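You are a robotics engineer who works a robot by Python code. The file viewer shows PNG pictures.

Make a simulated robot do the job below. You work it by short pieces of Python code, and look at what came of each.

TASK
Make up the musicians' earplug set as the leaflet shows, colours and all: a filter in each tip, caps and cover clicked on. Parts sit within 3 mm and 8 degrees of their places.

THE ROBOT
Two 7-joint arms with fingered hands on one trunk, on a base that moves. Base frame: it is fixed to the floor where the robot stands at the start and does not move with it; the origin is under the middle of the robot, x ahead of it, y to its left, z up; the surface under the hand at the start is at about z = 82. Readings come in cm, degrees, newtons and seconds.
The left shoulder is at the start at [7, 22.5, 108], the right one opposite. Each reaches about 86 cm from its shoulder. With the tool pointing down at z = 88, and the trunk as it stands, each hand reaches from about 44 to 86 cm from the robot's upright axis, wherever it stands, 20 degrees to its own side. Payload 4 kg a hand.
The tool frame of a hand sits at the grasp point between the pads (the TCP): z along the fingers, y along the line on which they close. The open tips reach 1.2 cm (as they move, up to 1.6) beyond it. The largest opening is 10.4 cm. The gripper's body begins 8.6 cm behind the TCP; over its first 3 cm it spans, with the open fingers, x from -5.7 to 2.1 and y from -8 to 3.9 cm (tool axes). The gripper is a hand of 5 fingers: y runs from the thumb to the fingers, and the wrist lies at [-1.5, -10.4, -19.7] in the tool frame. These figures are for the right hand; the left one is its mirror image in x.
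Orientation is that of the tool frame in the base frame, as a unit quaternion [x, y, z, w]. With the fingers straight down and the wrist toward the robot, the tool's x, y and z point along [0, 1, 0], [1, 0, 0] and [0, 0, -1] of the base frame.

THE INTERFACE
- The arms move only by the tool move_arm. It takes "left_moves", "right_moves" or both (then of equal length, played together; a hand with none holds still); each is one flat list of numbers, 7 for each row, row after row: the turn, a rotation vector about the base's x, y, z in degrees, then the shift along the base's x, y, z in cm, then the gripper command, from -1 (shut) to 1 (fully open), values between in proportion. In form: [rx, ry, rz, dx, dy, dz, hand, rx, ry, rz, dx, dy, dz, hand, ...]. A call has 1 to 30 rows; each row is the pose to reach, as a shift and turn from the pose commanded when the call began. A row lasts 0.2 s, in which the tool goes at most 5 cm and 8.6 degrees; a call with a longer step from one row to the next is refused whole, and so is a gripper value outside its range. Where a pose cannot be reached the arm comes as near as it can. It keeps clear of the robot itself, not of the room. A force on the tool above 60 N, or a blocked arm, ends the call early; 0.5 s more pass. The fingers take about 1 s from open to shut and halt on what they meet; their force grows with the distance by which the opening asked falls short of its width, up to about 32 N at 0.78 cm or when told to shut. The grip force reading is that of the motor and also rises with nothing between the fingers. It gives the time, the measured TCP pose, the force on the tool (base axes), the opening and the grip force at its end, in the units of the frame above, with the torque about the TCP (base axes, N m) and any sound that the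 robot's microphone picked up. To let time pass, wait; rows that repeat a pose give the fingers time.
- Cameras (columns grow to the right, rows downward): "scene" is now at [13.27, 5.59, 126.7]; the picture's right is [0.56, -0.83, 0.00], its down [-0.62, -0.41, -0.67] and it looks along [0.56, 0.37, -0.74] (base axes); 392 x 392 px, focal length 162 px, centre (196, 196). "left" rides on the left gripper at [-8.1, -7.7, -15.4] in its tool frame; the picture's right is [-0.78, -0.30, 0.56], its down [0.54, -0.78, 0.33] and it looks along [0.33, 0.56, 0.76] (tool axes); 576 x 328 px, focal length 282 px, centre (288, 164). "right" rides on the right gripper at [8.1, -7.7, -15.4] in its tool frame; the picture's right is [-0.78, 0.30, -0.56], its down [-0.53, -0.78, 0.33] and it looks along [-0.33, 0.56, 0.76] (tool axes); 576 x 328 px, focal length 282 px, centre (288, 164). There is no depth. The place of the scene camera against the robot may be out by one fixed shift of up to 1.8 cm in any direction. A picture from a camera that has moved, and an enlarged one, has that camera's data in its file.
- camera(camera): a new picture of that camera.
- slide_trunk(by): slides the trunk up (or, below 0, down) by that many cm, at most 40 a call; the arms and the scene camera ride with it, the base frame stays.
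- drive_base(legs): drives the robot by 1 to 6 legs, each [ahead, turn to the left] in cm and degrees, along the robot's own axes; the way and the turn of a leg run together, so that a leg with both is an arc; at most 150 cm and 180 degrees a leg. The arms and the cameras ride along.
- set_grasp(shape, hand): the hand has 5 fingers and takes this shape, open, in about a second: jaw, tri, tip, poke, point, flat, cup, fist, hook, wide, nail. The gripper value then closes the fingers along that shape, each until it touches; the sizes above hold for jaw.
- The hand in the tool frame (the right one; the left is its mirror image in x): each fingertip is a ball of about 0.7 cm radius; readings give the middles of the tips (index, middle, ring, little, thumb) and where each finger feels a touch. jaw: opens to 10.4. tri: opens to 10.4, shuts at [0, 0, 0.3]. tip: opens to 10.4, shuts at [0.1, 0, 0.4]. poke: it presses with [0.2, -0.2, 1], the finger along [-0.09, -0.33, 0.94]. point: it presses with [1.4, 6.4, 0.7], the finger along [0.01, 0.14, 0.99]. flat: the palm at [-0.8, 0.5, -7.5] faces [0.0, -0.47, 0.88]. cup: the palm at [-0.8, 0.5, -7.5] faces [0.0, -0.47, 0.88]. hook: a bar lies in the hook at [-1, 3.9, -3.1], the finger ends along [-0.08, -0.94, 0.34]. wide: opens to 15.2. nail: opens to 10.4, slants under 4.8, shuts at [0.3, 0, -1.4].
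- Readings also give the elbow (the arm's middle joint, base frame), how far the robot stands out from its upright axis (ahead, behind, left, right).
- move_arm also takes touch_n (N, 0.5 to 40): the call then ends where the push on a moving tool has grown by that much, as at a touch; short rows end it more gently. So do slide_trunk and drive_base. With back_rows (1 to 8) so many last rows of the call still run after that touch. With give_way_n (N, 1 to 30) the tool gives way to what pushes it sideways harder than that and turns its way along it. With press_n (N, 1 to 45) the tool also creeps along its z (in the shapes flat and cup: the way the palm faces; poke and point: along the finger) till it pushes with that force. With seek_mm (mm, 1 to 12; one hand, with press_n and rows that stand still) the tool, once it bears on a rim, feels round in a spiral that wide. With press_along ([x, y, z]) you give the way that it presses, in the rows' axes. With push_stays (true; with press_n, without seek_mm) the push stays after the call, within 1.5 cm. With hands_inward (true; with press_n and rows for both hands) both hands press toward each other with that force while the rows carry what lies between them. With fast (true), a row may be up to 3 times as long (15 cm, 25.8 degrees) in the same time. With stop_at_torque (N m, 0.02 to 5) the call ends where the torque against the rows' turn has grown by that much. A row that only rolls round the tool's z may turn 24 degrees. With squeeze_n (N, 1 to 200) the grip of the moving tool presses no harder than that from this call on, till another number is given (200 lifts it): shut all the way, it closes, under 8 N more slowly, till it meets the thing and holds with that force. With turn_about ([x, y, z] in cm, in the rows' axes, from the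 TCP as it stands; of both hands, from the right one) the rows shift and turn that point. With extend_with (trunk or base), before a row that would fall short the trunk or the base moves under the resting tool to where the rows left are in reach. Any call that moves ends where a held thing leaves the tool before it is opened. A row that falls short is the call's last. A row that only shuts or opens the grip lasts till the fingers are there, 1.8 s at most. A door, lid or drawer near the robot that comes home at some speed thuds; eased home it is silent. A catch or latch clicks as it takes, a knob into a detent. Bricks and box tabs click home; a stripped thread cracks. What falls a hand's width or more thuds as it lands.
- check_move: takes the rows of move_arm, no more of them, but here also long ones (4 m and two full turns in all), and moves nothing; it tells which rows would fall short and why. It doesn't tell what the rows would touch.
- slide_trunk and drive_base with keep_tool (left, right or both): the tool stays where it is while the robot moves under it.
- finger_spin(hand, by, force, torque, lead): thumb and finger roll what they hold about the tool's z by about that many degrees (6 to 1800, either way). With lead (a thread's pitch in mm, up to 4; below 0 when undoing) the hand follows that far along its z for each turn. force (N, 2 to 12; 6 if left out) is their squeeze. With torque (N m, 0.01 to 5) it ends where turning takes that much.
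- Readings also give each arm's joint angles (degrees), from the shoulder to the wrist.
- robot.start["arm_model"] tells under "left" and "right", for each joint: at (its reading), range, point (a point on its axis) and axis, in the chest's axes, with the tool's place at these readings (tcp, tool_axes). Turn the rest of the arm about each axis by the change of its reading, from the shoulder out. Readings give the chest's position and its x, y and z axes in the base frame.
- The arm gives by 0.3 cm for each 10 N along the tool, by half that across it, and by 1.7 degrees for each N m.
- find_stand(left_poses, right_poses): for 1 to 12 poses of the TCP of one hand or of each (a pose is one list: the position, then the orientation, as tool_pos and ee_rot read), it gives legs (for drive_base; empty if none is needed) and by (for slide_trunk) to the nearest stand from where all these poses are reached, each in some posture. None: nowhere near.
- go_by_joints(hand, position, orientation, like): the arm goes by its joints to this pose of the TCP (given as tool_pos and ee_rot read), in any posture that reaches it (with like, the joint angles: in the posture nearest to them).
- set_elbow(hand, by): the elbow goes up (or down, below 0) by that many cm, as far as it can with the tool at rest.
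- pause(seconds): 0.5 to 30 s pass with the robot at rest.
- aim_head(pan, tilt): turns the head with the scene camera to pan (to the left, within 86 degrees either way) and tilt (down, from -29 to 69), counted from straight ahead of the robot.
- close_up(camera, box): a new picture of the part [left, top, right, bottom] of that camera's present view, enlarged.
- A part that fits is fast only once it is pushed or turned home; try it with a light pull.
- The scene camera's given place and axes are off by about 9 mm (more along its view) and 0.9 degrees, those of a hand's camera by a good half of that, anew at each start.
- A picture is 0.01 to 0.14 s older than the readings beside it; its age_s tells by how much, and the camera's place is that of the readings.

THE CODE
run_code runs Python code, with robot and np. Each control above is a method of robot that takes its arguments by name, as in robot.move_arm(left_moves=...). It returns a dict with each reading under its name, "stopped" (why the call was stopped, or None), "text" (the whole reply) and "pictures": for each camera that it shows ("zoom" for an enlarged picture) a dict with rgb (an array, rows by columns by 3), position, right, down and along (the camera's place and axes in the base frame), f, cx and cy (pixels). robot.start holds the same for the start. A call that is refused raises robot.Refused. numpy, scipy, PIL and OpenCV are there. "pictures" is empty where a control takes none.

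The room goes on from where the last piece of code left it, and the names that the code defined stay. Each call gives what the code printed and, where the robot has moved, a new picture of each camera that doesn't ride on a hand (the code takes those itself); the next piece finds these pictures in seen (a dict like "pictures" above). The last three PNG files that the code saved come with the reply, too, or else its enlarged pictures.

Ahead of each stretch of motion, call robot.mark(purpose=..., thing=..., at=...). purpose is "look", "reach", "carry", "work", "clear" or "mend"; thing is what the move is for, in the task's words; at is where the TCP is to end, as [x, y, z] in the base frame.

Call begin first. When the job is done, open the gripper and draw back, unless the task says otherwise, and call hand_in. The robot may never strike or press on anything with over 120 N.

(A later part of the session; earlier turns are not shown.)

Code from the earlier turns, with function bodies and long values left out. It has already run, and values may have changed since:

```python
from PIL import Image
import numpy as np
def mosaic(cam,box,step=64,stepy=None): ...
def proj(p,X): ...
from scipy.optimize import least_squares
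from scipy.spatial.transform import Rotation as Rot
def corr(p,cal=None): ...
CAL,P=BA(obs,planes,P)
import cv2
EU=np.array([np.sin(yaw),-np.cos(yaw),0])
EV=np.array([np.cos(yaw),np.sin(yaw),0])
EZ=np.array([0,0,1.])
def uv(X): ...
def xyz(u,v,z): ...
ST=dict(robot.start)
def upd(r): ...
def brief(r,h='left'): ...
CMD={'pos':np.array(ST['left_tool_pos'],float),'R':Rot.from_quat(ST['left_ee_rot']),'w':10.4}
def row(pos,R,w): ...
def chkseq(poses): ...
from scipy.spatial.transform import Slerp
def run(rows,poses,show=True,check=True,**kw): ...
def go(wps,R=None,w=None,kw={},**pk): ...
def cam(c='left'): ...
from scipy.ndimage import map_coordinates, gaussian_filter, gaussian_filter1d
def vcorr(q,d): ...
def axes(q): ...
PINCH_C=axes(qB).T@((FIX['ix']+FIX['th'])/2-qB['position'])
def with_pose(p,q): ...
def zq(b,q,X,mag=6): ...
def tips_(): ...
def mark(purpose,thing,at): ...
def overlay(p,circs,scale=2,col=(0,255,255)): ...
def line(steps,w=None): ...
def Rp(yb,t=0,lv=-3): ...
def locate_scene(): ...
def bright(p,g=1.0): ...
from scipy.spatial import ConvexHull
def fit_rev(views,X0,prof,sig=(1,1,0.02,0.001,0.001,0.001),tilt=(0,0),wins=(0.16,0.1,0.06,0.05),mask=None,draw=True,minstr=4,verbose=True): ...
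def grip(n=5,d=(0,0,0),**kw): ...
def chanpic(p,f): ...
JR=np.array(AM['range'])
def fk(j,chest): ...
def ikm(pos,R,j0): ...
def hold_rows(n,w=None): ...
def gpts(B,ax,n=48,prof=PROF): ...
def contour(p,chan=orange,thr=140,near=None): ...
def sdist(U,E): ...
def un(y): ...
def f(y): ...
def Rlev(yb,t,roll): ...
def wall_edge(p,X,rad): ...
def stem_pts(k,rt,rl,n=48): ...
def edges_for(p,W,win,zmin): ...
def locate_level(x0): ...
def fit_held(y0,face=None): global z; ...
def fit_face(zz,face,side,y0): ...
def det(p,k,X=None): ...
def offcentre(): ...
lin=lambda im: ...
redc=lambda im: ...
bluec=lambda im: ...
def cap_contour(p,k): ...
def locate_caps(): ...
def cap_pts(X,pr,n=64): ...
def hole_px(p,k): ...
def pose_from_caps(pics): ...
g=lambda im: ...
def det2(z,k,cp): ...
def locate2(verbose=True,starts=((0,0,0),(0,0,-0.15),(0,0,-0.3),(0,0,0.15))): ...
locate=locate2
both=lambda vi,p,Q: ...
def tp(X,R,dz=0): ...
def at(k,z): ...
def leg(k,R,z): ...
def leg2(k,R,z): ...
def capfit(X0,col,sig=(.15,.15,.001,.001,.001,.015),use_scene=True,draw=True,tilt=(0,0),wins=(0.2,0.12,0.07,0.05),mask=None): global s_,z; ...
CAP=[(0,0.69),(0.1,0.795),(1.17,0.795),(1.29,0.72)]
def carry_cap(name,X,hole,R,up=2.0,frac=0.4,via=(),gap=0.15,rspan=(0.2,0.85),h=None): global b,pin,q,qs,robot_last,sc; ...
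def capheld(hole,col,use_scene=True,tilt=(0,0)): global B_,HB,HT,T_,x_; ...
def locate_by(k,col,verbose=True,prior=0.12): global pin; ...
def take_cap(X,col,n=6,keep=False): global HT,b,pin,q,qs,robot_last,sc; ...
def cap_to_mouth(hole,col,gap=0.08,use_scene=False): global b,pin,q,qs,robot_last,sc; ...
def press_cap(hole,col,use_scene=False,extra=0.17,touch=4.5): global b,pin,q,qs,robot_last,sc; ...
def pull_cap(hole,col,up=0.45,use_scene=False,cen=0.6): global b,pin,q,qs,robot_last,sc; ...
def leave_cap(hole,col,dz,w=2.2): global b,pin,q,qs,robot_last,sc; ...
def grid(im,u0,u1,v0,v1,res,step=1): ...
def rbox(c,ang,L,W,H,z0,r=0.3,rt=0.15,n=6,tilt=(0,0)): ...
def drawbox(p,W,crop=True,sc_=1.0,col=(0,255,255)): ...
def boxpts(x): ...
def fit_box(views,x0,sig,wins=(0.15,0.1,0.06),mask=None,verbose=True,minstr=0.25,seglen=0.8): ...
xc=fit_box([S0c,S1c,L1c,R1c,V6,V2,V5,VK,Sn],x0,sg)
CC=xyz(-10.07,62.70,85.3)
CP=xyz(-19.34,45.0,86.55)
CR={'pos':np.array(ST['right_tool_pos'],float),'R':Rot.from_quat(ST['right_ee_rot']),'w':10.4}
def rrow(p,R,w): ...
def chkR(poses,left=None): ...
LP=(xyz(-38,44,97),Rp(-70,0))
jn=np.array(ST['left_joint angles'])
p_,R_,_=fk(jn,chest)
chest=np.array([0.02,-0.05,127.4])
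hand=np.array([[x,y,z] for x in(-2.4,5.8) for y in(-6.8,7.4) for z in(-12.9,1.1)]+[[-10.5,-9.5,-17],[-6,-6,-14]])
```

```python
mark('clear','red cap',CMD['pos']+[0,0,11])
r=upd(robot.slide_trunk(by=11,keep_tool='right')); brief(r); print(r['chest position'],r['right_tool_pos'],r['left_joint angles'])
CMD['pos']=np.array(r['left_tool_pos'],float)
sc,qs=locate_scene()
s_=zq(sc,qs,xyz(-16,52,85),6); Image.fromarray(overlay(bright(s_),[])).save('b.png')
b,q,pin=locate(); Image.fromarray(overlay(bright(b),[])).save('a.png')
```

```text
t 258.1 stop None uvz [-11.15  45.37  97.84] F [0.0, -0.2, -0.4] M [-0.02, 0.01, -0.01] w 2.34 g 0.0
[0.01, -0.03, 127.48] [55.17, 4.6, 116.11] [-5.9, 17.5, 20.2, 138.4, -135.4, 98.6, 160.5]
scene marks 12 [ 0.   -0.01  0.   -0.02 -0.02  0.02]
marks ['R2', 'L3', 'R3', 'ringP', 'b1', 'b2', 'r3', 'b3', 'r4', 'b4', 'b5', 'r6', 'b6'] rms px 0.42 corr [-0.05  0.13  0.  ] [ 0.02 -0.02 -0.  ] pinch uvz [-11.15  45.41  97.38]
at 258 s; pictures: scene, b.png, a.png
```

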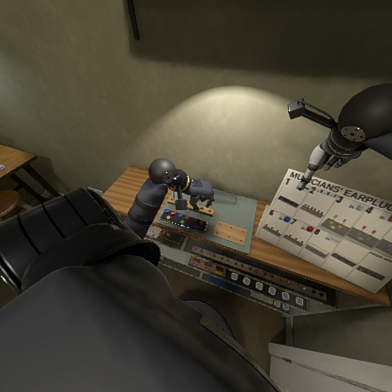

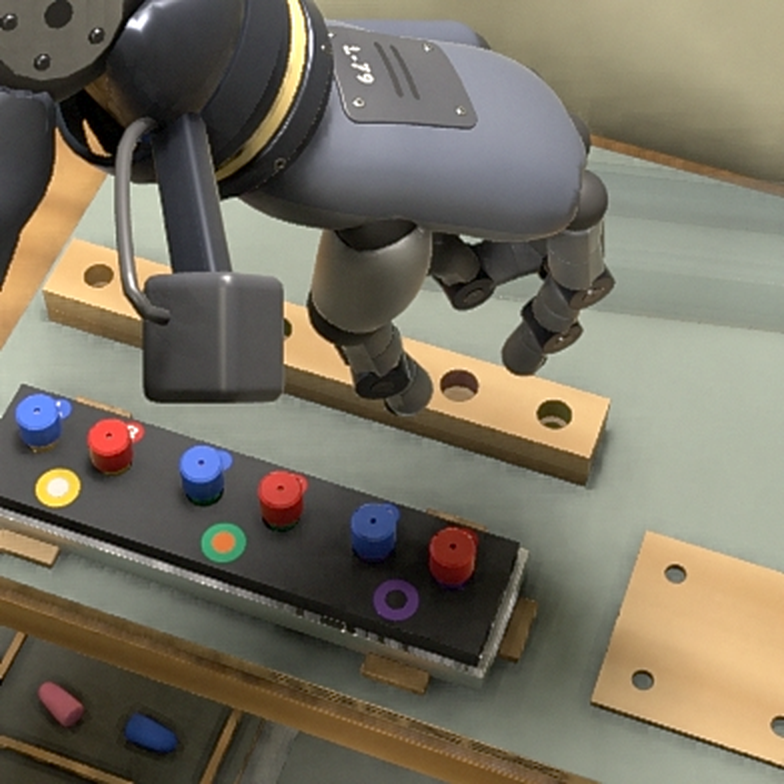

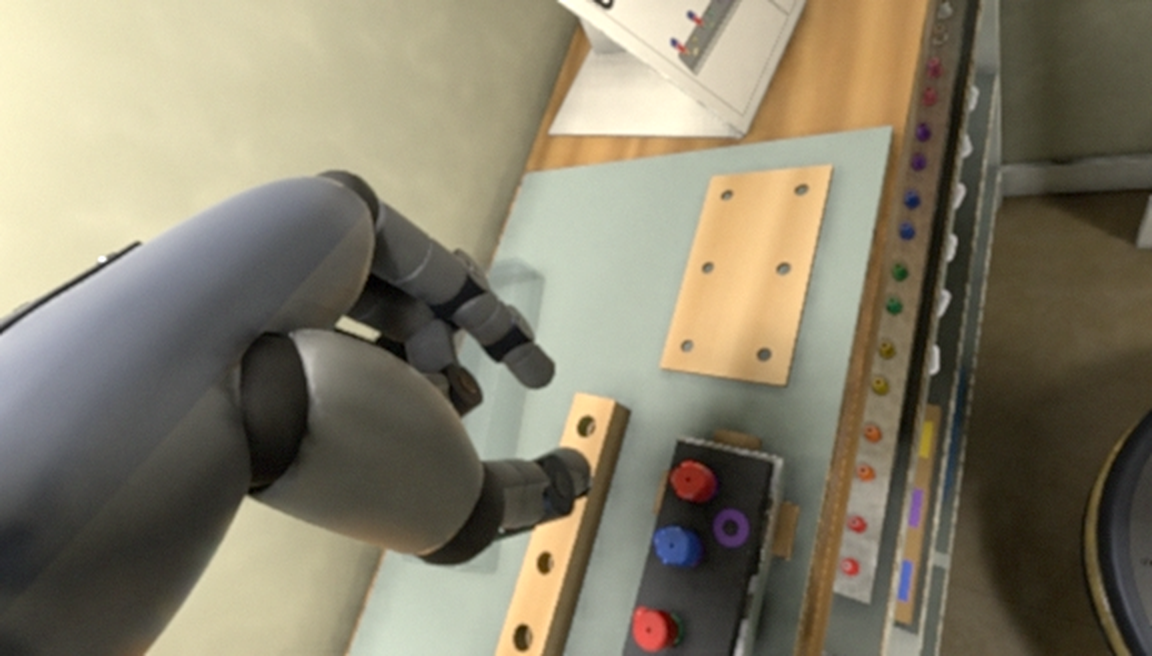

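```python
for k,col in (('h1','B'),('h2','R'),('h3','B'),('h4','R'),('h5','B'),('h6','R')):
    ss=zq(sc,qs,at(k,86.3),16); vs=[chanpic(ss,bluec if col=='B' else redc)]
    if k in('h4','h5','h6'): vs.append(chanpic(zq(b,q,at(k,86.3),6),bluec if col=='B' else redc))
    print(k,uv(P[k])[:2],end=' '); fit_rev(vs,at(k,86.9),CAP,sig=(.15,.15,.05,.05,.05,.01),wins=(0.15,0.1,0.06),draw=False,minstr=8)
jn=np.array(ST['left_joint angles']); chest=np.array(ST['chest position'],float)
def sweep(goal,R,like,pull=0.02):
    pos=xyz(*goal); j0=np.array(like,float)
    def f(j):
        p,Rr,pts=fk(j,chest); return np.r_[p-pos,20*(Rr*R.inv()).as_rotvec(),pull*(j[1]-j0[1]),0.0005*(j-j0)]
    sol=least_squares(f,np.clip(j0,JR[:,0]+.1,JR[:,1]-.1),bounds=(JR[:,0],JR[:,1]),max_nfev=80); j1=sol.x; out=[]
    for t in np.linspace(0,1,21):
        p,Rr,pts=fk(jn+(j1-jn)*t,chest); H_=np.array([uv(p+Rr.apply(h)) for h in hand]); out.append(np.r_[p,H_.min(0),H_.max(0)])
    out=np.array(out); L_=out[:,:3]; a,c=L_[0],L_[-1]; tt=np.clip((L_-a)@(c-a)/((c-a)@(c-a)),0,1)
    print(goal,np.round(j1).astype(int).tolist(),'err %.1f'%np.linalg.norm(sol.fun[:6]),'off line %.0f'%np.linalg.norm(L_-a-tt[:,None]*(c-a),axis=1).max(),'hand min',np.round(out[:,3:6].min(0)),'max',np.round(out[:,6:].max(0)))
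for like in ([1,-1,9,136,-12,-101,12],[5,35,-15,130,10,-90,55],[10,70,-40,130,15,-75,90],[-20,100,-20,130,15,-60,115],[-45,130,0,130,15,-55,140]):
    for goal in ((-14,49,95),): sweep(goal,Rp(3,0,0),like)
```

```text
h1 [-27.44  45.39] top [-27.47  45.46  86.91] bottom [-27.45  45.44  85.62] tilt deg [-0.62  0.49] dr 0.010 inliers 60 of 65
h2 [-24.44  45.4 ] top [-24.49  45.34  86.9 ] bottom [-24.47  45.32  85.61] tilt deg [-0.84  0.89] dr 0.010 inliers 51 of 69
h3 [-20.84  45.4 ] top [-20.91  45.47  86.91] bottom [-20.89  45.46  85.62] tilt deg [-0.75  0.43] dr 0.008 inliers 47 of 62
h4 [-17.84  45.41] top [-17.81  45.5   86.92] bottom [-17.79  45.45  85.63] tilt deg [-0.83  2.23] dr 0.011 inliers 111 of 127
h5 [-14.24  45.41] top [-14.24  45.39  86.91] bottom [-14.22  45.34  85.62] tilt deg [-0.72  2.  ] dr 0.014 inliers 113 of 135
h6 [-11.24  45.42] top [-11.28  45.41  86.92] bottom [-11.28  45.36  85.63] tilt deg [0.18 2.09] dr 0.023 inliers 118 of 127
(-14, 49, 95) [-3, -1, 14, 137, -7, -98, 8] err 0.0 off line 33 hand min [-31.  30.  94.] max [  6.  65. 137.]
(-14, 49, 95) [-6, 35, -3, 137, 11, -97, 46] err 0.0 off line 32 hand min [-23.  30.  94.] max [  8.  66. 135.]
(-14, 49, 95) [15, 70, -39, 137, 24, -85, 83] err 0.0 off line 33 hand min [-20.  28.  94.] max [ 12.  64. 136.]
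(-14, 49, 95) [60, 77, -89, 137, 26, -78, 97] err 0.0 off line 39 hand min [-20.  26.  94.] max [ 18.  60. 137.]
(-14, 49, 95) [-54, 130, 12, 137, 26, -61, 134] err 0.0 off line 18 hand min [-20.  28.  94.] max [  6.  58. 127.]
at 258 s; pictures: 2666_zoom.png, 2667_zoom.png, 2668_zoom.png
```

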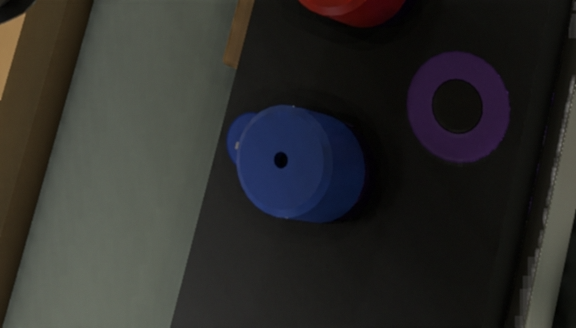

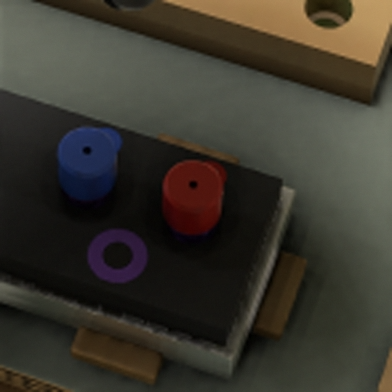

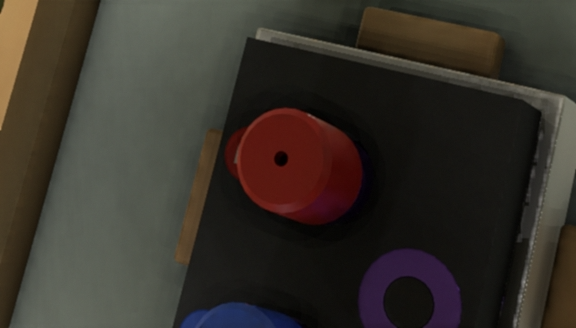

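```python
rng=np.random.default_rng(0)
def offline(j1):
    L_=np.array([fk(jn+(j1-jn)*t,chest)[0] for t in np.linspace(0,1,13)]); a,c=L_[0],L_[-1]; tt=np.clip((L_-a)@(c-a)/((c-a)@(c-a)),0,1)
    return np.linalg.norm(L_-a-tt[:,None]*(c-a),axis=1).max(), L_[:,2].min()-min(a[2],c[2]), max(uv(p)[1] for p in L_)
def solve(pos,R,j0,wt=0.002):
    def f(j):
        p,Rr,pts=fk(j,chest); return np.r_[p-pos,20*(Rr*R.inv()).as_rotvec(),wt*(j-j0)]
    sol=least_squares(f,np.clip(j0,JR[:,0]+.1,JR[:,1]-.1),bounds=(JR[:,0],JR[:,1]),max_nfev=25); return sol.x,np.linalg.norm(sol.fun[:6])
def follow(j,p0,R0,p1,R1,n=8):
    sl=Slerp([0,1],Rot.concatenate([R0,R1])); worst=0
    for t in np.linspace(0,1,n+1)[1:]:
        j,e=solve(p0+(p1-p0)*t,sl(t),j); worst=max(worst,e)
    return j,worst
import time; t0=time.time(); res=[]
for goal,yb,tl in (((-14,49,95),3,0),((-18,50,94),0,0),((-12,56,93),8,0),((-14,52,94),-15,-10)):
    pos=xyz(*goal); R=Rp(yb,tl,0)
    for j0 in ([-54,130,12,137,26,-61,134],[-55,115,10,135,20,-62,120],[-55,100,15,135,20,-65,105],[-40,90,0,135,20,-68,98],[-20,85,-20,135,20,-70,95],[-45,75,20,135,20,-72,80],[-25,110,-20,135,15,-58,125]):
        j,e=solve(pos,R,np.array(j0,float))
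        if e>0.1: continue
        o=offline(j); j2,w_=follow(j,pos,R,CC,Rp(11.9,0,0))
        print(goal,np.round(j).astype(int).tolist(),'off %.0f sink %.0f vmax %.0f'%o,'-> pick',np.round(j2).astype(int).tolist(),'err %.1f'%w_)
print(time.time()-t0)
```

```text
(-14, 49, 95) [-54, 130, 12, 137, 26, -61, 134] off 18 sink 0 vmax 50 -> pick [-66, 147, 12, 105, 37, -35, 141] err 4.6
(-14, 49, 95) [-58, 122, 19, 137, 27, -64, 125] off 19 sink 0 vmax 51 -> pick [-66, 147, 12, 105, 37, -35, 141] err 4.6
(-14, 49, 95) [-63, 116, 27, 137, 27, -68, 118] off 19 sink 0 vmax 53 -> pick [-66, 147, 12, 105, 37, -35, 141] err 4.6
(-14, 49, 95) [-61, 118, 24, 137, 27, -67, 120] off 19 sink 0 vmax 52 -> pick [-66, 147, 12, 105, 37, -35, 141] err 4.6
(-14, 49, 95) [6, 65, -28, 137, 22, -87, 77] off 32 sink 0 vmax 57 -> pick [23, 43, -37, 99, 13, -79, 70] err 0.0
(-14, 49, 95) [-66, 114, 31, 137, 28, -69, 115] off 19 sink 0 vmax 54 -> pick [-66, 147, 12, 105, 37, -35, 141] err 4.6
(-14, 49, 95) [-55, 126, 15, 137, 26, -63, 129] off 19 sink 0 vmax 50 -> pick [-66, 147, 12, 105, 37, -35, 141] err 4.6
(-18, 50, 94) [-47, 124, 1, 135, 18, -53, 129] off 16 sink 0 vmax 50 -> pick [-66, 147, 12, 105, 37, -35, 141] err 4.6
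(-18, 50, 94) [-49, 114, 7, 135, 21, -56, 116] off 17 sink 0 vmax 51 -> pick [-66, 147, 12, 105, 37, -35, 141] err 4.6
(-18, 50, 94) [-55, 104, 18, 135, 24, -60, 105] off 18 sink 0 vmax 54 -> pick [-66, 147, 12, 105, 37, -35, 141] err 4.6
(-18, 50, 94) [-53, 106, 14, 135, 23, -59, 108] off 18 sink 0 vmax 53 -> pick [-66, 147, 12, 105, 37, -35, 141] err 4.6
(-18, 50, 94) [-6, 77, -20, 135, 25, -71, 79] off 28 sink 0 vmax 56 -> pick [22, 42, -36, 99, 12, -79, 69] err 0.0
(-18, 50, 94) [-61, 101, 25, 135, 24, -62, 102] off 18 sink 0 vmax 54 -> pick [-66, 147, 12, 105, 37, -35, 141] err 4.6
(-18, 50, 94) [-47, 122, 2, 135, 19, -53, 126] off 17 sink 0 vmax 50 -> pick [-66, 147, 12, 105, 37, -35, 141] err 4.6
(-12, 56, 93) [-61, 137, 19, 122, 35, -54, 133] off 15 sink 0 vmax 57 -> pick [-66, 147, 12, 105, 37, -35, 141] err 4.6
(-12, 56, 93) [-63, 134, 22, 122, 35, -56, 130] off 15 sink 0 vmax 57 -> pick [-66, 147, 12, 105, 37, -35, 141] err 4.6
(-12, 56, 93) [-66, 129, 28, 122, 35, -59, 125] off 16 sink 0 vmax 59 -> pick [-66, 147, 12, 105, 37, -35, 141] err 4.6
(-12, 56, 93) [-66, 129, 28, 122, 35, -59, 125] off 16 sink 0 vmax 59 -> pick [-66, 147, 12, 105, 37, -35, 141] err 4.6
(-12, 56, 93) [18, 54, -33, 122, 20, -88, 72] off 33 sink 0 vmax 64 -> pick [24, 43, -38, 99, 13, -78, 71] err 0.0
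(-12, 56, 93) [11, 46, -22, 122, 15, -91, 63] off 32 sink 0 vmax 65 -> pick [18, 37, -28, 99, 8, -80, 62] err 0.0
(-12, 56, 93) [24, 58, -40, 122, 23, -86, 77] off 34 sink 0 vmax 63 -> pick [28, 46, -45, 99, 16, -77, 75] err 0.0
(-14, 52, 94) [-46, 119, 1, 127, 9, -31, 123] off 13 sink 0 vmax 52 -> pick [-66, 147, 12, 105, 37, -35, 141] err 4.6
(-14, 52, 94) [-47, 113, 6, 127, 16, -33, 111] off 14 sink 0 vmax 52 -> pick [-66, 147, 12, 105, 37, -35, 141] err 4.6
(-14, 52, 94) [-52, 104, 16, 127, 25, -36, 96] off 15 sink 0 vmax 53 -> pick [-66, 147, 12, 105, 37, -35, 141] err 4.6
(-14, 52, 94) [-50, 106, 13, 127, 24, -36, 99] off 15 sink 0 vmax 53 -> pick [-66, 147, 12, 105, 37, -35, 141] err 4.6
(-14, 52, 94) [-3, 78, -21, 127, 38, -50, 65] off 26 sink 0 vmax 56 -> pick [22, 42, -36, 99, 12, -79, 69] err 0.0
(-14, 52, 94) [-12, 67, -5, 127, 40, -58, 52] off 26 sink 0 vmax 59 -> pick [18, 36, -27, 99, 8, -80, 62] err 0.0
(-14, 52, 94) [1, 80, -27, 127, 37, -48, 67] off 26 sink 0 vmax 56 -> pick [24, 43, -39, 99, 13, -78, 71] err 0.0
18.67207956314087
at 258 s; pictures: none, as the robot has not moved
```

```python
for goal,yb,tl in (((-20,51,93),0,0),((-23,52,93),0,0),((-20,53,93),-10,-10),((-17,54,93),-15,-15),((-18,53,93),0,-15)):
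    pos=xyz(*goal); R=Rp(yb,tl,0)
    for j2 in (70,78,86):
        for j1 in (-50,):
            j0=np.array([j1,j2,20,130,20,-60,80.])
            def f(j):
                p,Rr,pts=fk(j,chest); return np.r_[p-pos,20*(Rr*R.inv()).as_rotvec(),0.05*(j[1]-j2),0.0005*(j-j0)]
            sol=least_squares(f,j0,bounds=(JR[:,0],JR[:,1]),max_nfev=40); j=sol.x
            if np.linalg.norm(sol.fun[:6])>0.1: continue
            o=offline(j); j2_,w_=follow(j,pos,R,CC,Rp(11.9,0,0))
            print(goal,yb,tl,np.round(j).astype(int).tolist(),'off %.1f sink %.0f vmax %.0f'%o,'-> pick',np.round(j2_).astype(int).tolist(),'err %.1f'%w_)
```

```text
(-20, 51, 93) 0 0 [-20, 70, -3, 132, 26, -70, 69] off 24.9 sink 0 vmax 59 -> pick [19, 37, -29, 99, 9, -80, 63] err 0.0
(-20, 51, 93) 0 0 [-16, 78, -11, 132, 26, -66, 77] off 24.6 sink 0 vmax 57 -> pick [21, 40, -33, 99, 11, -79, 66] err 0.0
(-23, 52, 93) 0 0 [-31, 70, 10, 129, 29, -65, 65] off 22.4 sink 0 vmax 60 -> pick [18, 36, -27, 99, 8, -80, 61] err 0.0
(-23, 52, 93) 0 0 [-36, 78, 10, 129, 28, -60, 73] off 20.6 sink 0 vmax 58 -> pick [19, 37, -29, 99, 9, -80, 63] err 0.0
(-23, 52, 93) 0 0 [-52, 86, 21, 129, 27, -56, 82] off 17.5 sink 0 vmax 57 -> pick [-66, 147, 12, 105, 37, -35, 141] err 4.6
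(-20, 53, 93) -10 -10 [-33, 70, 12, 124, 42, -49, 52] off 21.3 sink 0 vmax 60 -> pick [18, 36, -26, 99, 7, -80, 61] err 0.0
(-20, 53, 93) -10 -10 [-39, 78, 14, 124, 40, -43, 61] off 18.9 sink 0 vmax 58 -> pick [19, 37, -29, 99, 9, -80, 63] err 0.0
(-20, 53, 93) -10 -10 [-63, 86, 32, 124, 36, -38, 72] off 14.7 sink 0 vmax 57 -> pick [-66, 147, 12, 105, 37, -35, 141] err 4.6
(-17, 54, 93) -15 -15 [-22, 70, 3, 120, 50, -45, 45] off 22.7 sink 0 vmax 60 -> pick [18, 36, -27, 99, 8, -80, 61] err 0.0
(-17, 54, 93) -15 -15 [-66, 92, 33, 120, 41, -28, 72] off 13.5 sink 0 vmax 56 -> pick [-66, 147, 12, 105, 37, -35, 141] err 4.6
(-18, 53, 93) 0 -15 [-27, 70, 5, 126, 34, -52, 71] off 22.1 sink 0 vmax 59 -> pick [19, 38, -30, 99, 9, -80, 64] err 0.0
(-18, 53, 93) 0 -15 [-28, 78, 1, 126, 31, -47, 80] off 20.6 sink 0 vmax 57 -> pick [21, 40, -33, 99, 11, -79, 66] err 0.0
(-18, 53, 93) 0 -15 [-66, 91, 32, 126, 25, -41, 97] off 13.8 sink 0 vmax 56 -> pick [-66, 147, 12, 105, 37, -35, 141] err 4.6
at 258 s; pictures: none, as the robot has not moved
```

```python
pos=xyz(-20,53,93); RG=Rp(-10,-10,0); jg,e=solve(pos,RG,np.array([-39,78,14,124,40,-43,61.])); print(jg,e,offline(jg))
out=[]
for t in np.linspace(0,1,21):
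    p,Rr,pts=fk(jn+(jg-jn)*t,chest); H_=np.array([uv(p+Rr.apply(h)) for h in hand]); out.append(np.r_[H_.min(0),H_.max(0),pts[3]])
out=np.array(out); print(out[:,:3].min(0),out[:,3:6].max(0),out[::5,6:])
assert out[:,4].max()<67 and out[:,2].min()>88.5
mark('reach','cover',pos)
r=upd(robot.go_by_joints(hand='left',position=[float(v) for v in pos],orientation=[float(v) for v in RG.as_quat()],like=[float(v) for v in jg])); brief(r); print(r['left_joint angles'],r['chest position'])
CMD['pos']=pos.copy(); CMD['R']=RG
seq=[(CC+[0,0,5],Rp(11.9,0,0)),(CC,Rp(11.9,0,0)),(CC+[0,0,5],Rp(11.9,0,0)),(CP+[0,0,3.5],Rp(0,0,0)),(CP,Rp(0,0,0)),(CP+[0,0,4],Rp(0,0,0))]
print(chkseq(seq))
```

```text
[-39.19  77.97  13.71 123.93  40.07 -43.47  61.26] 1.4285979286911798e-05 (np.float64(18.930602762069533), np.float64(0.0), np.float64(58.079214581552904))
[-29.01  28.98  90.91] [  4.19  66.96 127.56] [[  5.66  33.04  96.21]
 [  2.1   40.78 100.42]
 [  0.43  47.26 106.67]
 [  1.17  52.05 113.99]
 [  4.45  54.82 121.3 ]]
t 262.6 stop None uvz [-20.    53.12  92.95] F [-0.1, -0.3, 0.2] M [0.04, -0.03, 0.0] w 2.34 g 0.1
[-35.9, 75.6, 11.7, 123.8, 40.7, -45.3, 58.7] [0.03, 0.17, 127.77]
every row is in reach
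at 263 s; pictures: scene
```

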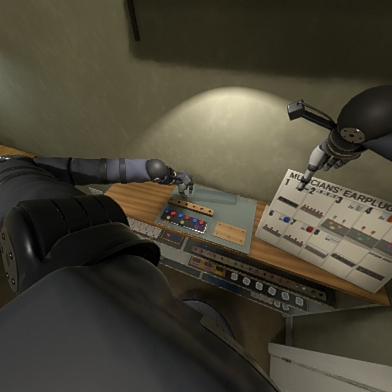

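```python
RA=Rp(11.9,0,0); hov=xyz(-10.07,62.62,88.6)
mark('reach','cover',hov)
r=upd(robot.set_grasp(shape='tri',hand='left')); brief(r); tips_(); CMD['w']=10.4
robot_last=go([xyz(-11,61.5,91),hov],R=RA,w=6.7,step=3,smooth=1.0,wspan=(0,0.45),rspan=(0,0.8)); print(ST['left_fingertips'],ST['left_joint angles'])
b,q,pin=locate(); sc,qs=locate_scene()
Image.fromarray(overlay(bright(b),[])).save('a.png')
s_=zq(sc,qs,xyz(-10,62.5,86),6); Image.fromarray(overlay(bright(s_),[])).save('b.png')
```

```text
t 263.5 stop None uvz [-19.99  53.15  92.98] F [0.0, -0.1, -0.6] M [0.0, 0.03, -0.03] w 9.37 g 0.1
ix [-0.79, 5.82, 0.24] th [-0.01, -5.85, 0.22]
t 265.8 stop None uvz [-10.03  62.59  88.59] F [0.4, -1.0, -0.7] M [0.02, 0.0, 0.0] w 6.9 g 0.0
    left joints allow a turn about the tool's z of: [220.0, -50.0]
[[-0.89, 4.12, 0.42], [0.92, 4.06, 0.42], [2.53, -0.72, -5.44], [3.63, -0.78, -6.12], [-0.02, -4.25, 0.3]] [22.5, 41.1, -31.7, 103.1, 13.1, -84.2, 65.4]
marks [] rms px 0.00 corr [0. 0. 0.] [0. 0. 0.] pinch uvz [-10.14  62.36  88.04]
scene marks 14 [-0.   -0.01  0.01 -0.02 -0.02  0.02]
at 266 s; pictures: scene, a.png, b.png
```

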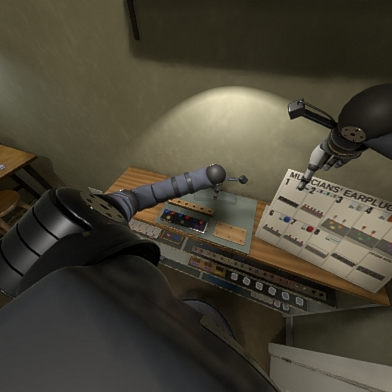

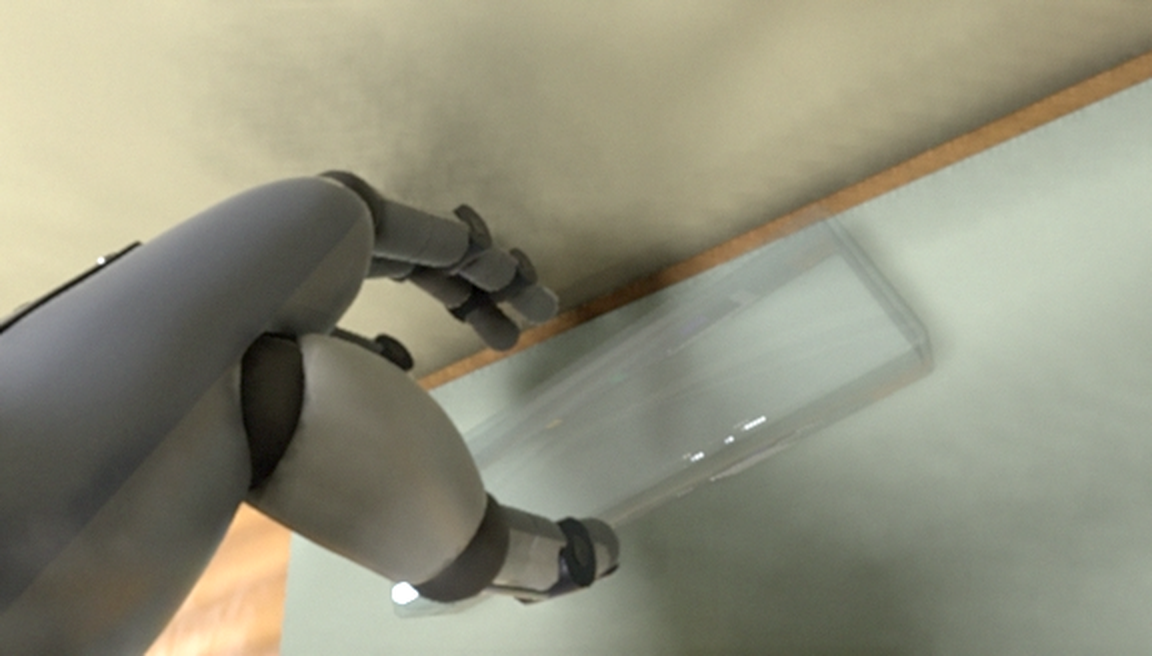

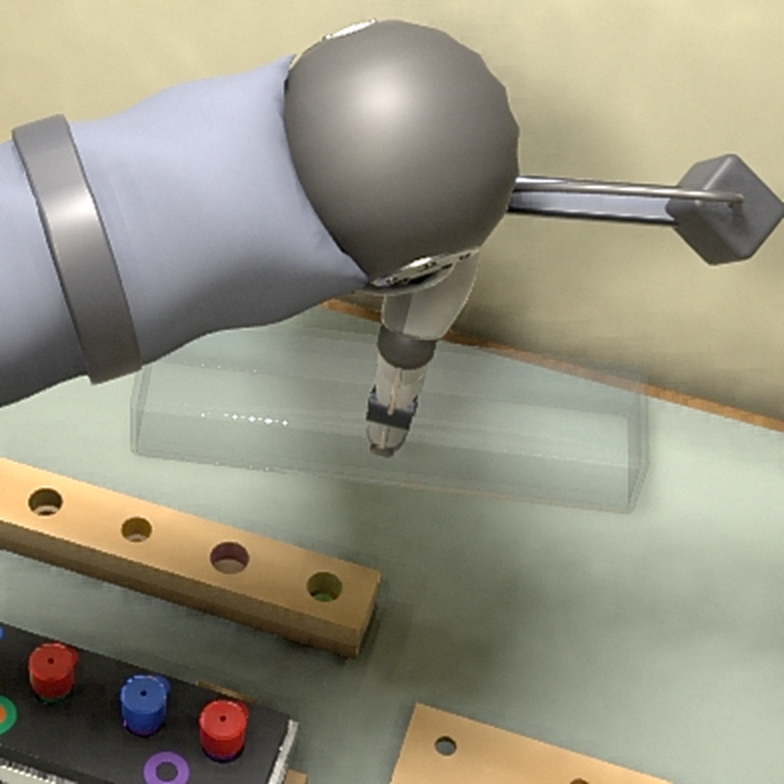

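```python
def handpic(): 
    m=mosaic('left',[144,82,576,328],144,82); return m
xs=fit_box([s_],xc,[.3,.3,1,.001,.001,.001,.001,.001,.001])
Hm=with_pose(handpic(),q)
xh=fit_box([Hm],xc,[.4,.4,0.5,.001,.001,.001,.3,.001,.001],wins=(0.35,0.2,0.1,0.06))
Image.fromarray(drawbox(Hm,boxpts(xh),sc_=0.9)).save('a.png')
dq=xyz(xc[0]-xh[0],xc[1]-xh[1],83.0-xh[6]); print('camera correction',uv(dq),'pinch',uv(pin+dq))
print('pinch - cover centre, tool',RA.inv().apply(pin+dq-xyz(xc[0],xc[1],86.24)))
```

```text
box [-10.075, 62.693, 11.95, 20.61, 5.299, 3.235, 83.0, -0.0, -0.0] [(66, 60, 0.001)]
box [-10.093, 62.645, 11.789, 20.61, 5.299, 3.235, 82.818, -0.0, -0.0] [(58, 51, 0.001)]
camera correction [0.02 0.06 0.18] pinch [-10.12  62.42  88.22]
pinch - cover centre, tool [ 0.1  -0.27 -1.98]
at 266 s; pictures: a.png
```

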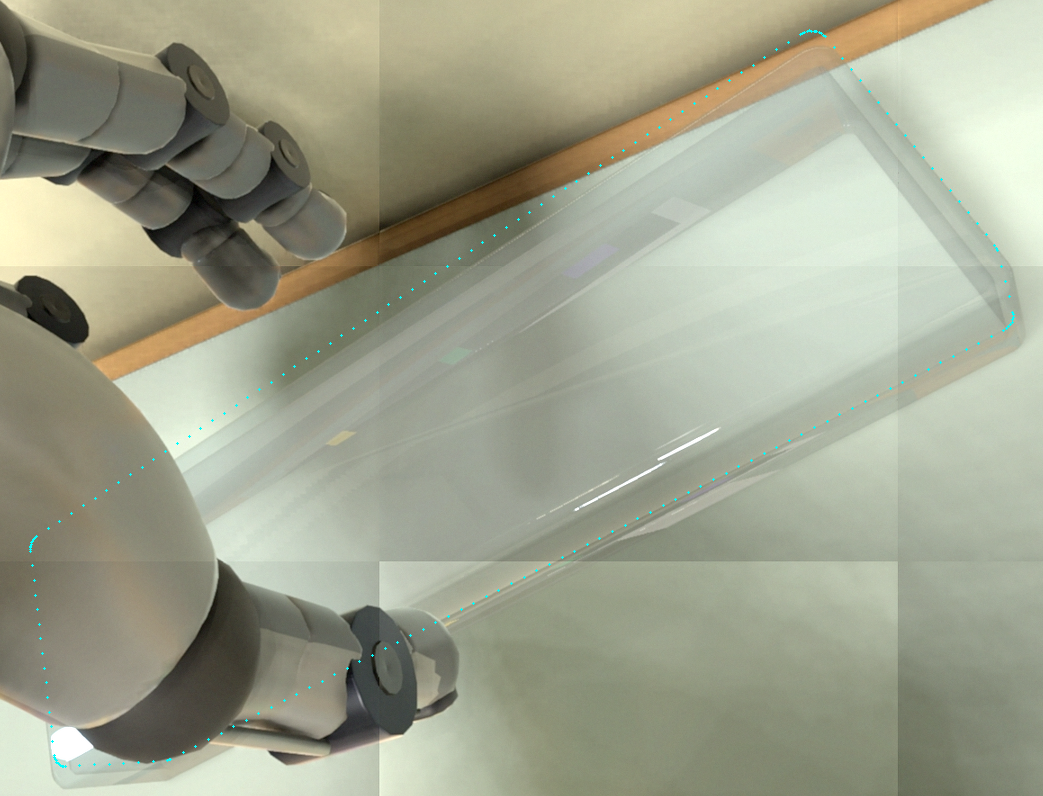

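```python
def prep(p):
    im=gaussian_filter(np.log(p['rgb'].astype(np.float32)+12)*60,(1.2,1.2,0)); return np.gradient(im,axis=1),np.gradient(im,axis=0)
def box_score(p,G,x,mask=None):
    W=boxpts(x); U=proj(p,W); h=ConvexHull(U).vertices; Hh,Ww=p['rgb'].shape[:2]; s=0
    for a,c in zip(h,np.roll(h,-1)):
        L3=np.linalg.norm(W[a]-W[c])
        if L3<1: continue
        T=U[c]-U[a]; N=np.array([T[1],-T[0]])/np.linalg.norm(T); m=max(1,int(round(L3/1.7)))
        Q=proj(p,W[a]+(W[c]-W[a])*((np.arange(m*12)+0.5)/(m*12))[:,None])-0.5
        ok=(Q[:,0]>2)&(Q[:,1]>2)&(Q[:,0]<Ww-3)&(Q[:,1]<Hh-3)
        Qf=Q.astype(np.float32)[None]; g=cv2.remap(G[0],Qf[...,0],Qf[...,1],cv2.INTER_LINEAR)[0]*N[0]+cv2.remap(G[1],Qf[...,0],Qf[...,1],cv2.INTER_LINEAR)[0]*N[1]
        g=np.median((g*ok[:,None]).reshape(m,12,3),axis=1); s+=np.minimum(np.linalg.norm(g,axis=1),2.5).sum()*(2 if L3<6 else 1)
    return s
def coarse(p,x,ax=(0,1,6),span=(0.3,0.5,0.3),step=0.075):
    G=prep(p); best=(-1,x)
    import itertools
    for d in itertools.product(*[np.arange(-s,s+1e-6,step) if s>0 else [0] for s in span]):
        y=np.array(x,float); y[list(ax)]+=d; sc_=box_score(p,G,y)
        if sc_>best[0]: best=(sc_,y)
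    print('coarse',np.round(best[1],2),round(best[0],1)); return best[1]
t0=time.time()
xh=coarse(Hm,xc+[0,-0.2,0,0,0,0,0,0,0],span=(0.225,0.375,0.225))
xh=fit_box([Hm],xh,[.1,.1,0.3,.001,.001,.001,.1,.001,.001],wins=(0.08,0.06)); print(time.time()-t0)
Image.fromarray(drawbox(Hm,boxpts(xh),sc_=0.9)).save('a.png')
dq=xyz(xc[0]-xh[0],xc[1]-xh[1],83.0-xh[6]); print('camera correction',uv(dq),'pinch',uv(pin+dq))
print('pinch - cover centre, tool',RA.inv().apply(pin+dq-xyz(xc[0],xc[1],86.24)))
Image.fromarray(drawbox(s_,boxpts(xs),sc_=3)).save('b.png')
```

```text
coarse [-10.    62.21  11.9   20.61   5.3    3.24  83.    -0.    -0.  ] 58.5
box [-10.034, 62.21, 11.827, 20.61, 5.299, 3.235, 83.015, -0.0, -0.0] [(63, 49, -0.003)]
2.338569164276123
camera correction [-0.04  0.5  -0.02] pinch [-10.18  62.86  88.02]
pinch - cover centre, tool [ 0.07  0.17 -1.78]
at 266 s; pictures: a.png, b.png
```

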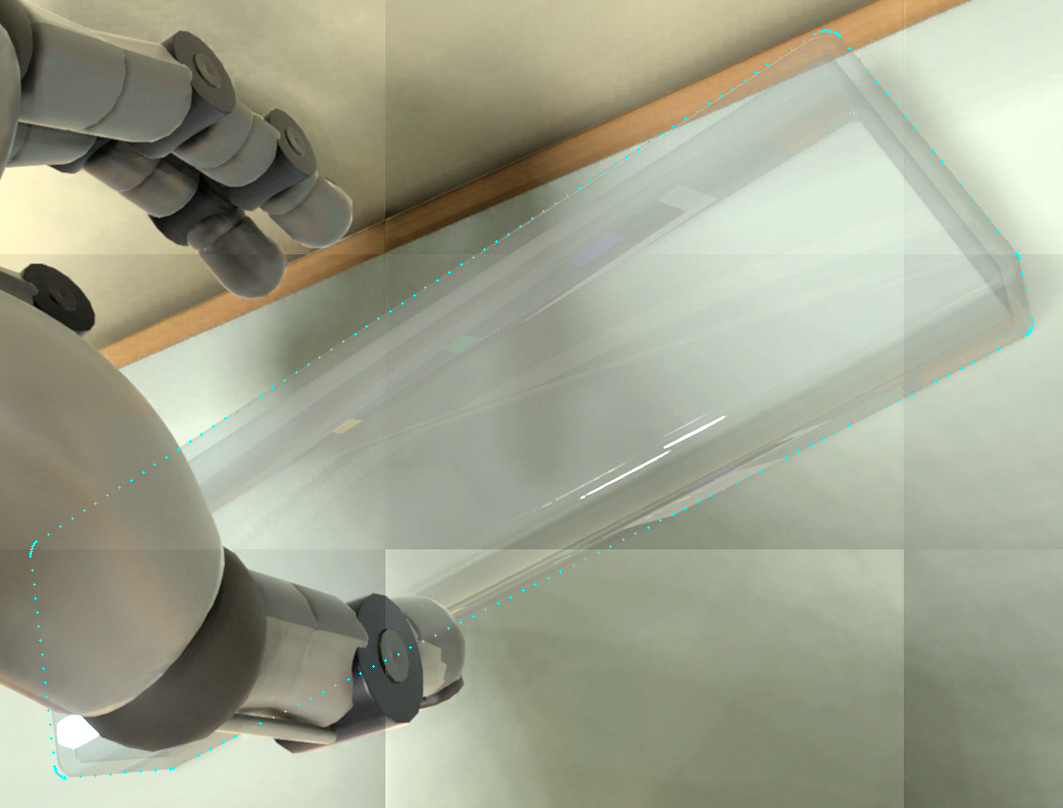

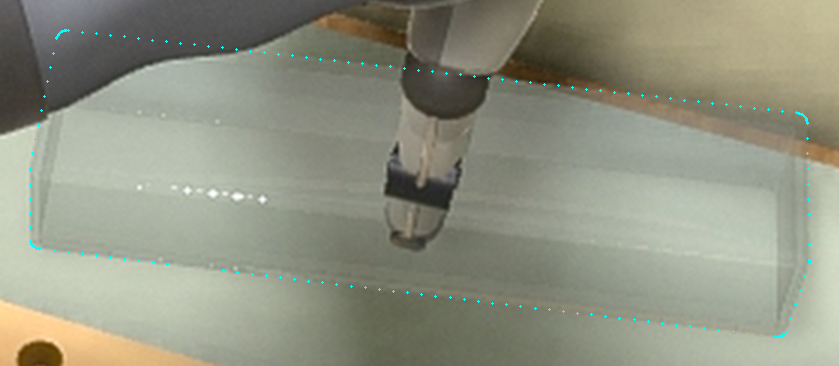

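```python
q=vcorr(q,np.r_[dq,0,0,0]); pin=pin+dq
tgt=xyz(xc[0],xc[1],85.25); d=tgt-pin
mark('reach','cover',CMD['pos']+d)
robot_last=run(*line([d*[.8,.8,.2],d*[1,1,.55],d*[1,1,.85],d]),touch_n=4)
assert not robot_last['stopped']
robot_last=grip(12); print(ST['left_fingertips'])
b=cam(); q=vcorr(corr(b),np.r_[dq,0,0,0]); sc,qs=locate_scene(); s_=zq(sc,qs,xyz(-10,62.5,85),7)
xs=coarse(s_,xc,ax=(0,1,2),span=(0.225,0.3,0.9),step=0.075) if False else fit_box([s_],xc,[.3,.3,1,.001,.001,.001,.001,.001,.001])
Hm=with_pose(handpic(),q)
xh=coarse(Hm,xs,span=(0.3,0.375,0.225)); xh=fit_box([Hm],xh,[.1,.1,0.5,.001,.001,.001,.1,.3,.3],wins=(0.08,0.06))
Image.fromarray(drawbox(Hm,boxpts(xh),sc_=0.9)).save('a.png'); Image.fromarray(drawbox(s_,boxpts(xs),sc_=3)).save('b.png')
```

```text
t 267.4 stop None uvz [-9.98 62.45 85.71] F [-0.9, 0.4, -0.4] M [0.0, 0.01, -0.02] w 6.9 g 0.1
    left joints allow a turn about the tool's z of: [210.0, -60.0]
t 268.7 stop None uvz [-9.98 62.47 85.7 ] F [-0.5, -0.3, 0.3] M [-0.03, 0.01, 0.0] w 4.87 g 12.1
    left_mean force: [0.13, 0.07, 0.18]
    left_touch: [[-0.89, 2.44, 0.37], [0.88, 2.54, 0.4], -, -, [-0.03, -2.94, 0.3]]
    right_mean force: [-0.2, -0.15, 0.19]
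    left joints allow a turn about the tool's z of: [210.0, -60.0]
ix [-0.88, 3.0, 0.44] th [0.0, -3.5, 0.26]
[[-0.88, 3.0, 0.44], [0.88, 3.05, 0.41], [2.46, -0.74, -5.69], [3.63, -0.81, -6.35], [0.0, -3.5, 0.26]]
scene marks 13 [ 0.   -0.01  0.01 -0.02 -0.03  0.02]
box [-10.048, 62.46, 12.194, 20.61, 5.299, 3.235, 83.0, -0.0, -0.0] [(66, 50, -0.004)]
coarse [-10.12  62.61  12.19  20.61   5.3    3.24  83.08  -0.    -0.  ] 56.2
box [-10.155, 62.59, 12.082, 20.61, 5.299, 3.235, 83.094, 0.004, 0.004] [(59, 54, -0.007)]
at 269 s; pictures: scene, a.png, b.png
```

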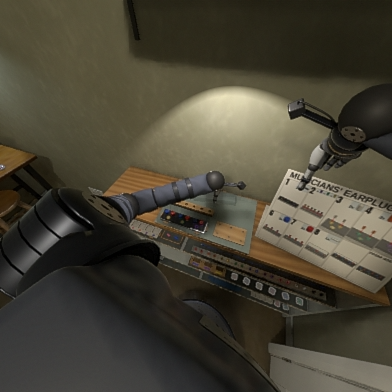

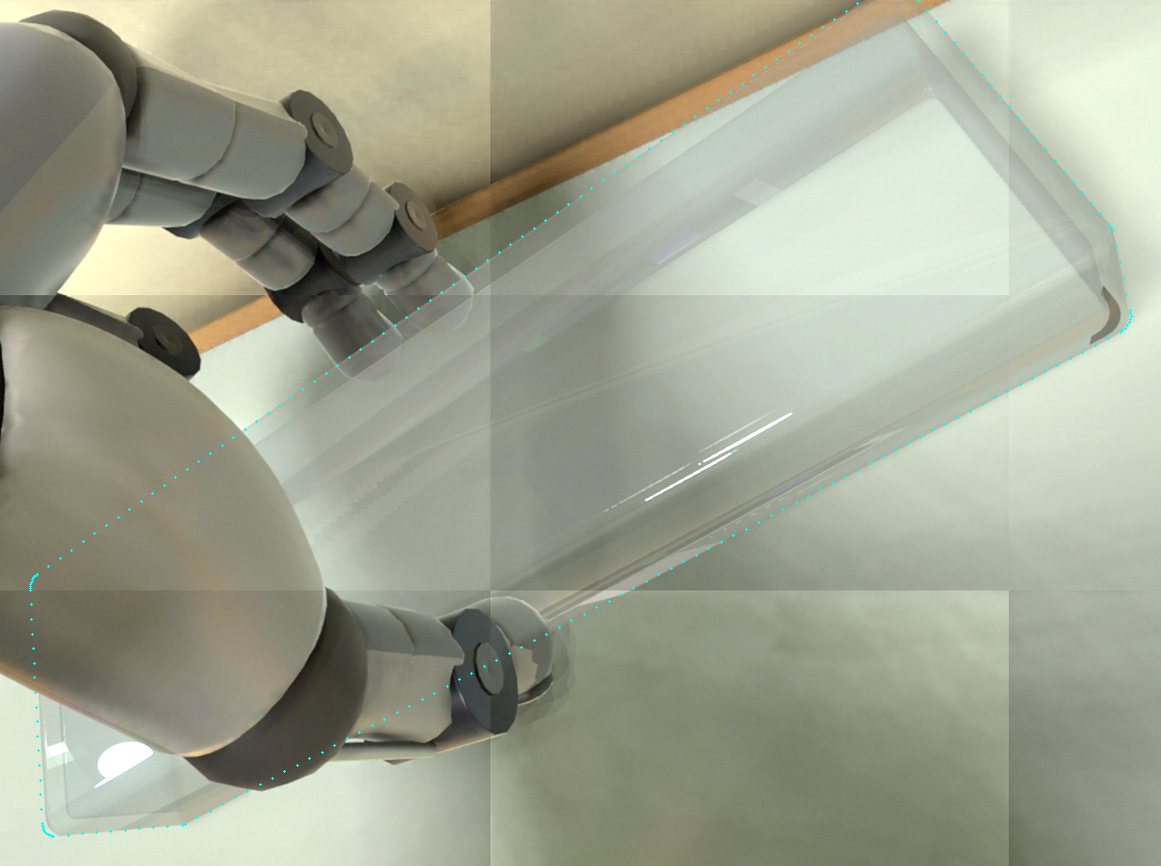

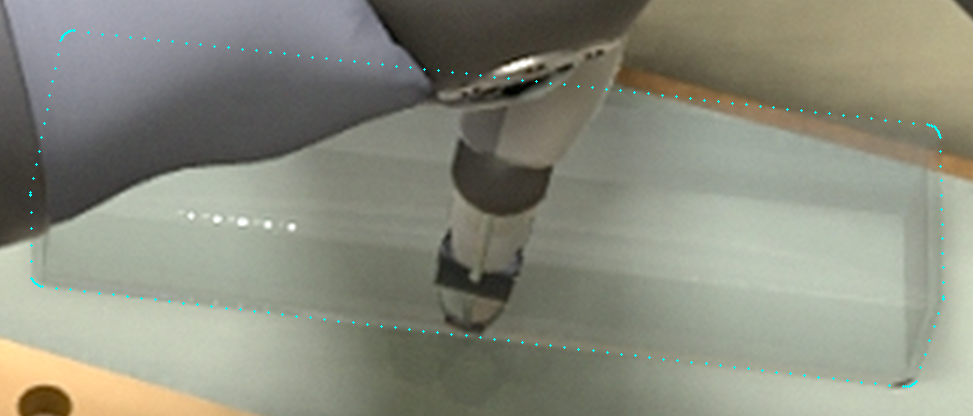

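```python
BN=np.stack([EU,EV,EZ],1)
def box_pose(x): return xyz(x[0],x[1],x[6]), BN@Rot.from_rotvec([0,0,np.radians(x[2])]).as_matrix()@Rot.from_rotvec([np.radians(x[7]),np.radians(x[8]),0]).as_matrix()
def pose_box(c,M):
    Ml=BN.T@M; a=np.arctan2(Ml[1,0],Ml[0,0])
    for _ in range(3):
        rv=Rot.from_matrix(Rot.from_rotvec([0,0,-a]).as_matrix()@Ml).as_rotvec(); a+=rv[2]
    c_=uv(c); return np.array([c@EU,c@EV,np.degrees(a),xc[3],xc[4],xc[5],c[2],np.degrees(rv[0]),np.degrees(rv[1])])
def hold_box(x):
    global HC
    c,M=box_pose(x); A=axes(q); HC=(A.T@(c-q['position']),A.T@M)
def held_box(): A=axes(q); return pose_box(q['position']+A@HC[0],A@HC[1])
hold_box(xh); print(held_box())
CASE=np.array([-19.34,45.0,0.1])
RB=Rp(-0.15,0,0); c=CMD['pos'].copy()
rel=RA.inv().apply(xyz(xs[0],xs[1],83.0)-c); t=xyz(CASE[0],CASE[1],85.7)-RB.apply(rel); print(uv(t))
mark('carry','cover',t); h=t[2]+2.6; m=c+(t-c)*0.2; m[2]=h
robot_last=go([c+[0,0,3.4],m,np.array([t[0],t[1],h]),t],R=RB,step=3,smooth=0.9,rspan=(0.2,0.75)); print(ST['left_fingertips'],ST['left_joint angles'])
b,q,pin=locate(); sc,qs=locate_scene()
Hm=with_pose(handpic(),q); s_=zq(sc,qs,xyz(-19.3,45,86),6)
print(held_box())
Image.fromarray(drawbox(Hm,boxpts(held_box()),sc_=0.9)).save('a.png'); Image.fromarray(drawbox(s_,boxpts(held_box()),sc_=3)).save('b.png')
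```

```text
[-10.16  62.59  12.08  20.61   5.3    3.24  83.09   0.     0.  ]
[-19.26  44.99  88.53]
t 271.8 stop None uvz [-19.24  44.95  88.41] F [-1.0, 0.0, -1.9] M [-0.02, -0.01, 0.0] w 4.64 g 12.1
    left_touch: [[-0.91, 2.4, 0.44], [0.9, 2.37, 0.38], -, -, [-0.04, -3.01, 0.25]]
    left joints allow a turn about the tool's z of: [180.0, -50.0]
[[-0.87, 2.82, 0.41], [0.86, 2.95, 0.45], [2.49, -0.53, -6.45], [3.71, -0.61, -6.93], [0.0, -3.5, 0.26]] [-24.8, 73.4, -16.3, 136.3, 9.8, -67.6, 85.2]
marks ['R1', 'R2', 'L3', 'ringG', 'ringP', 'b1', 'r2', 'r4', 'b4', 'r5', 'r6'] rms px 0.70 corr [-0.02  0.21 -0.11] [-0.03 -0.12 -0.01] pinch uvz [-19.37  45.05  88.09]
scene marks 10 [ 0.   -0.    0.   -0.02 -0.02  0.02]
[-19.3   44.77   0.06  20.61   5.3    3.24  85.86   0.08  -0.07]
at 272 s; pictures: scene, a.png, b.png
```

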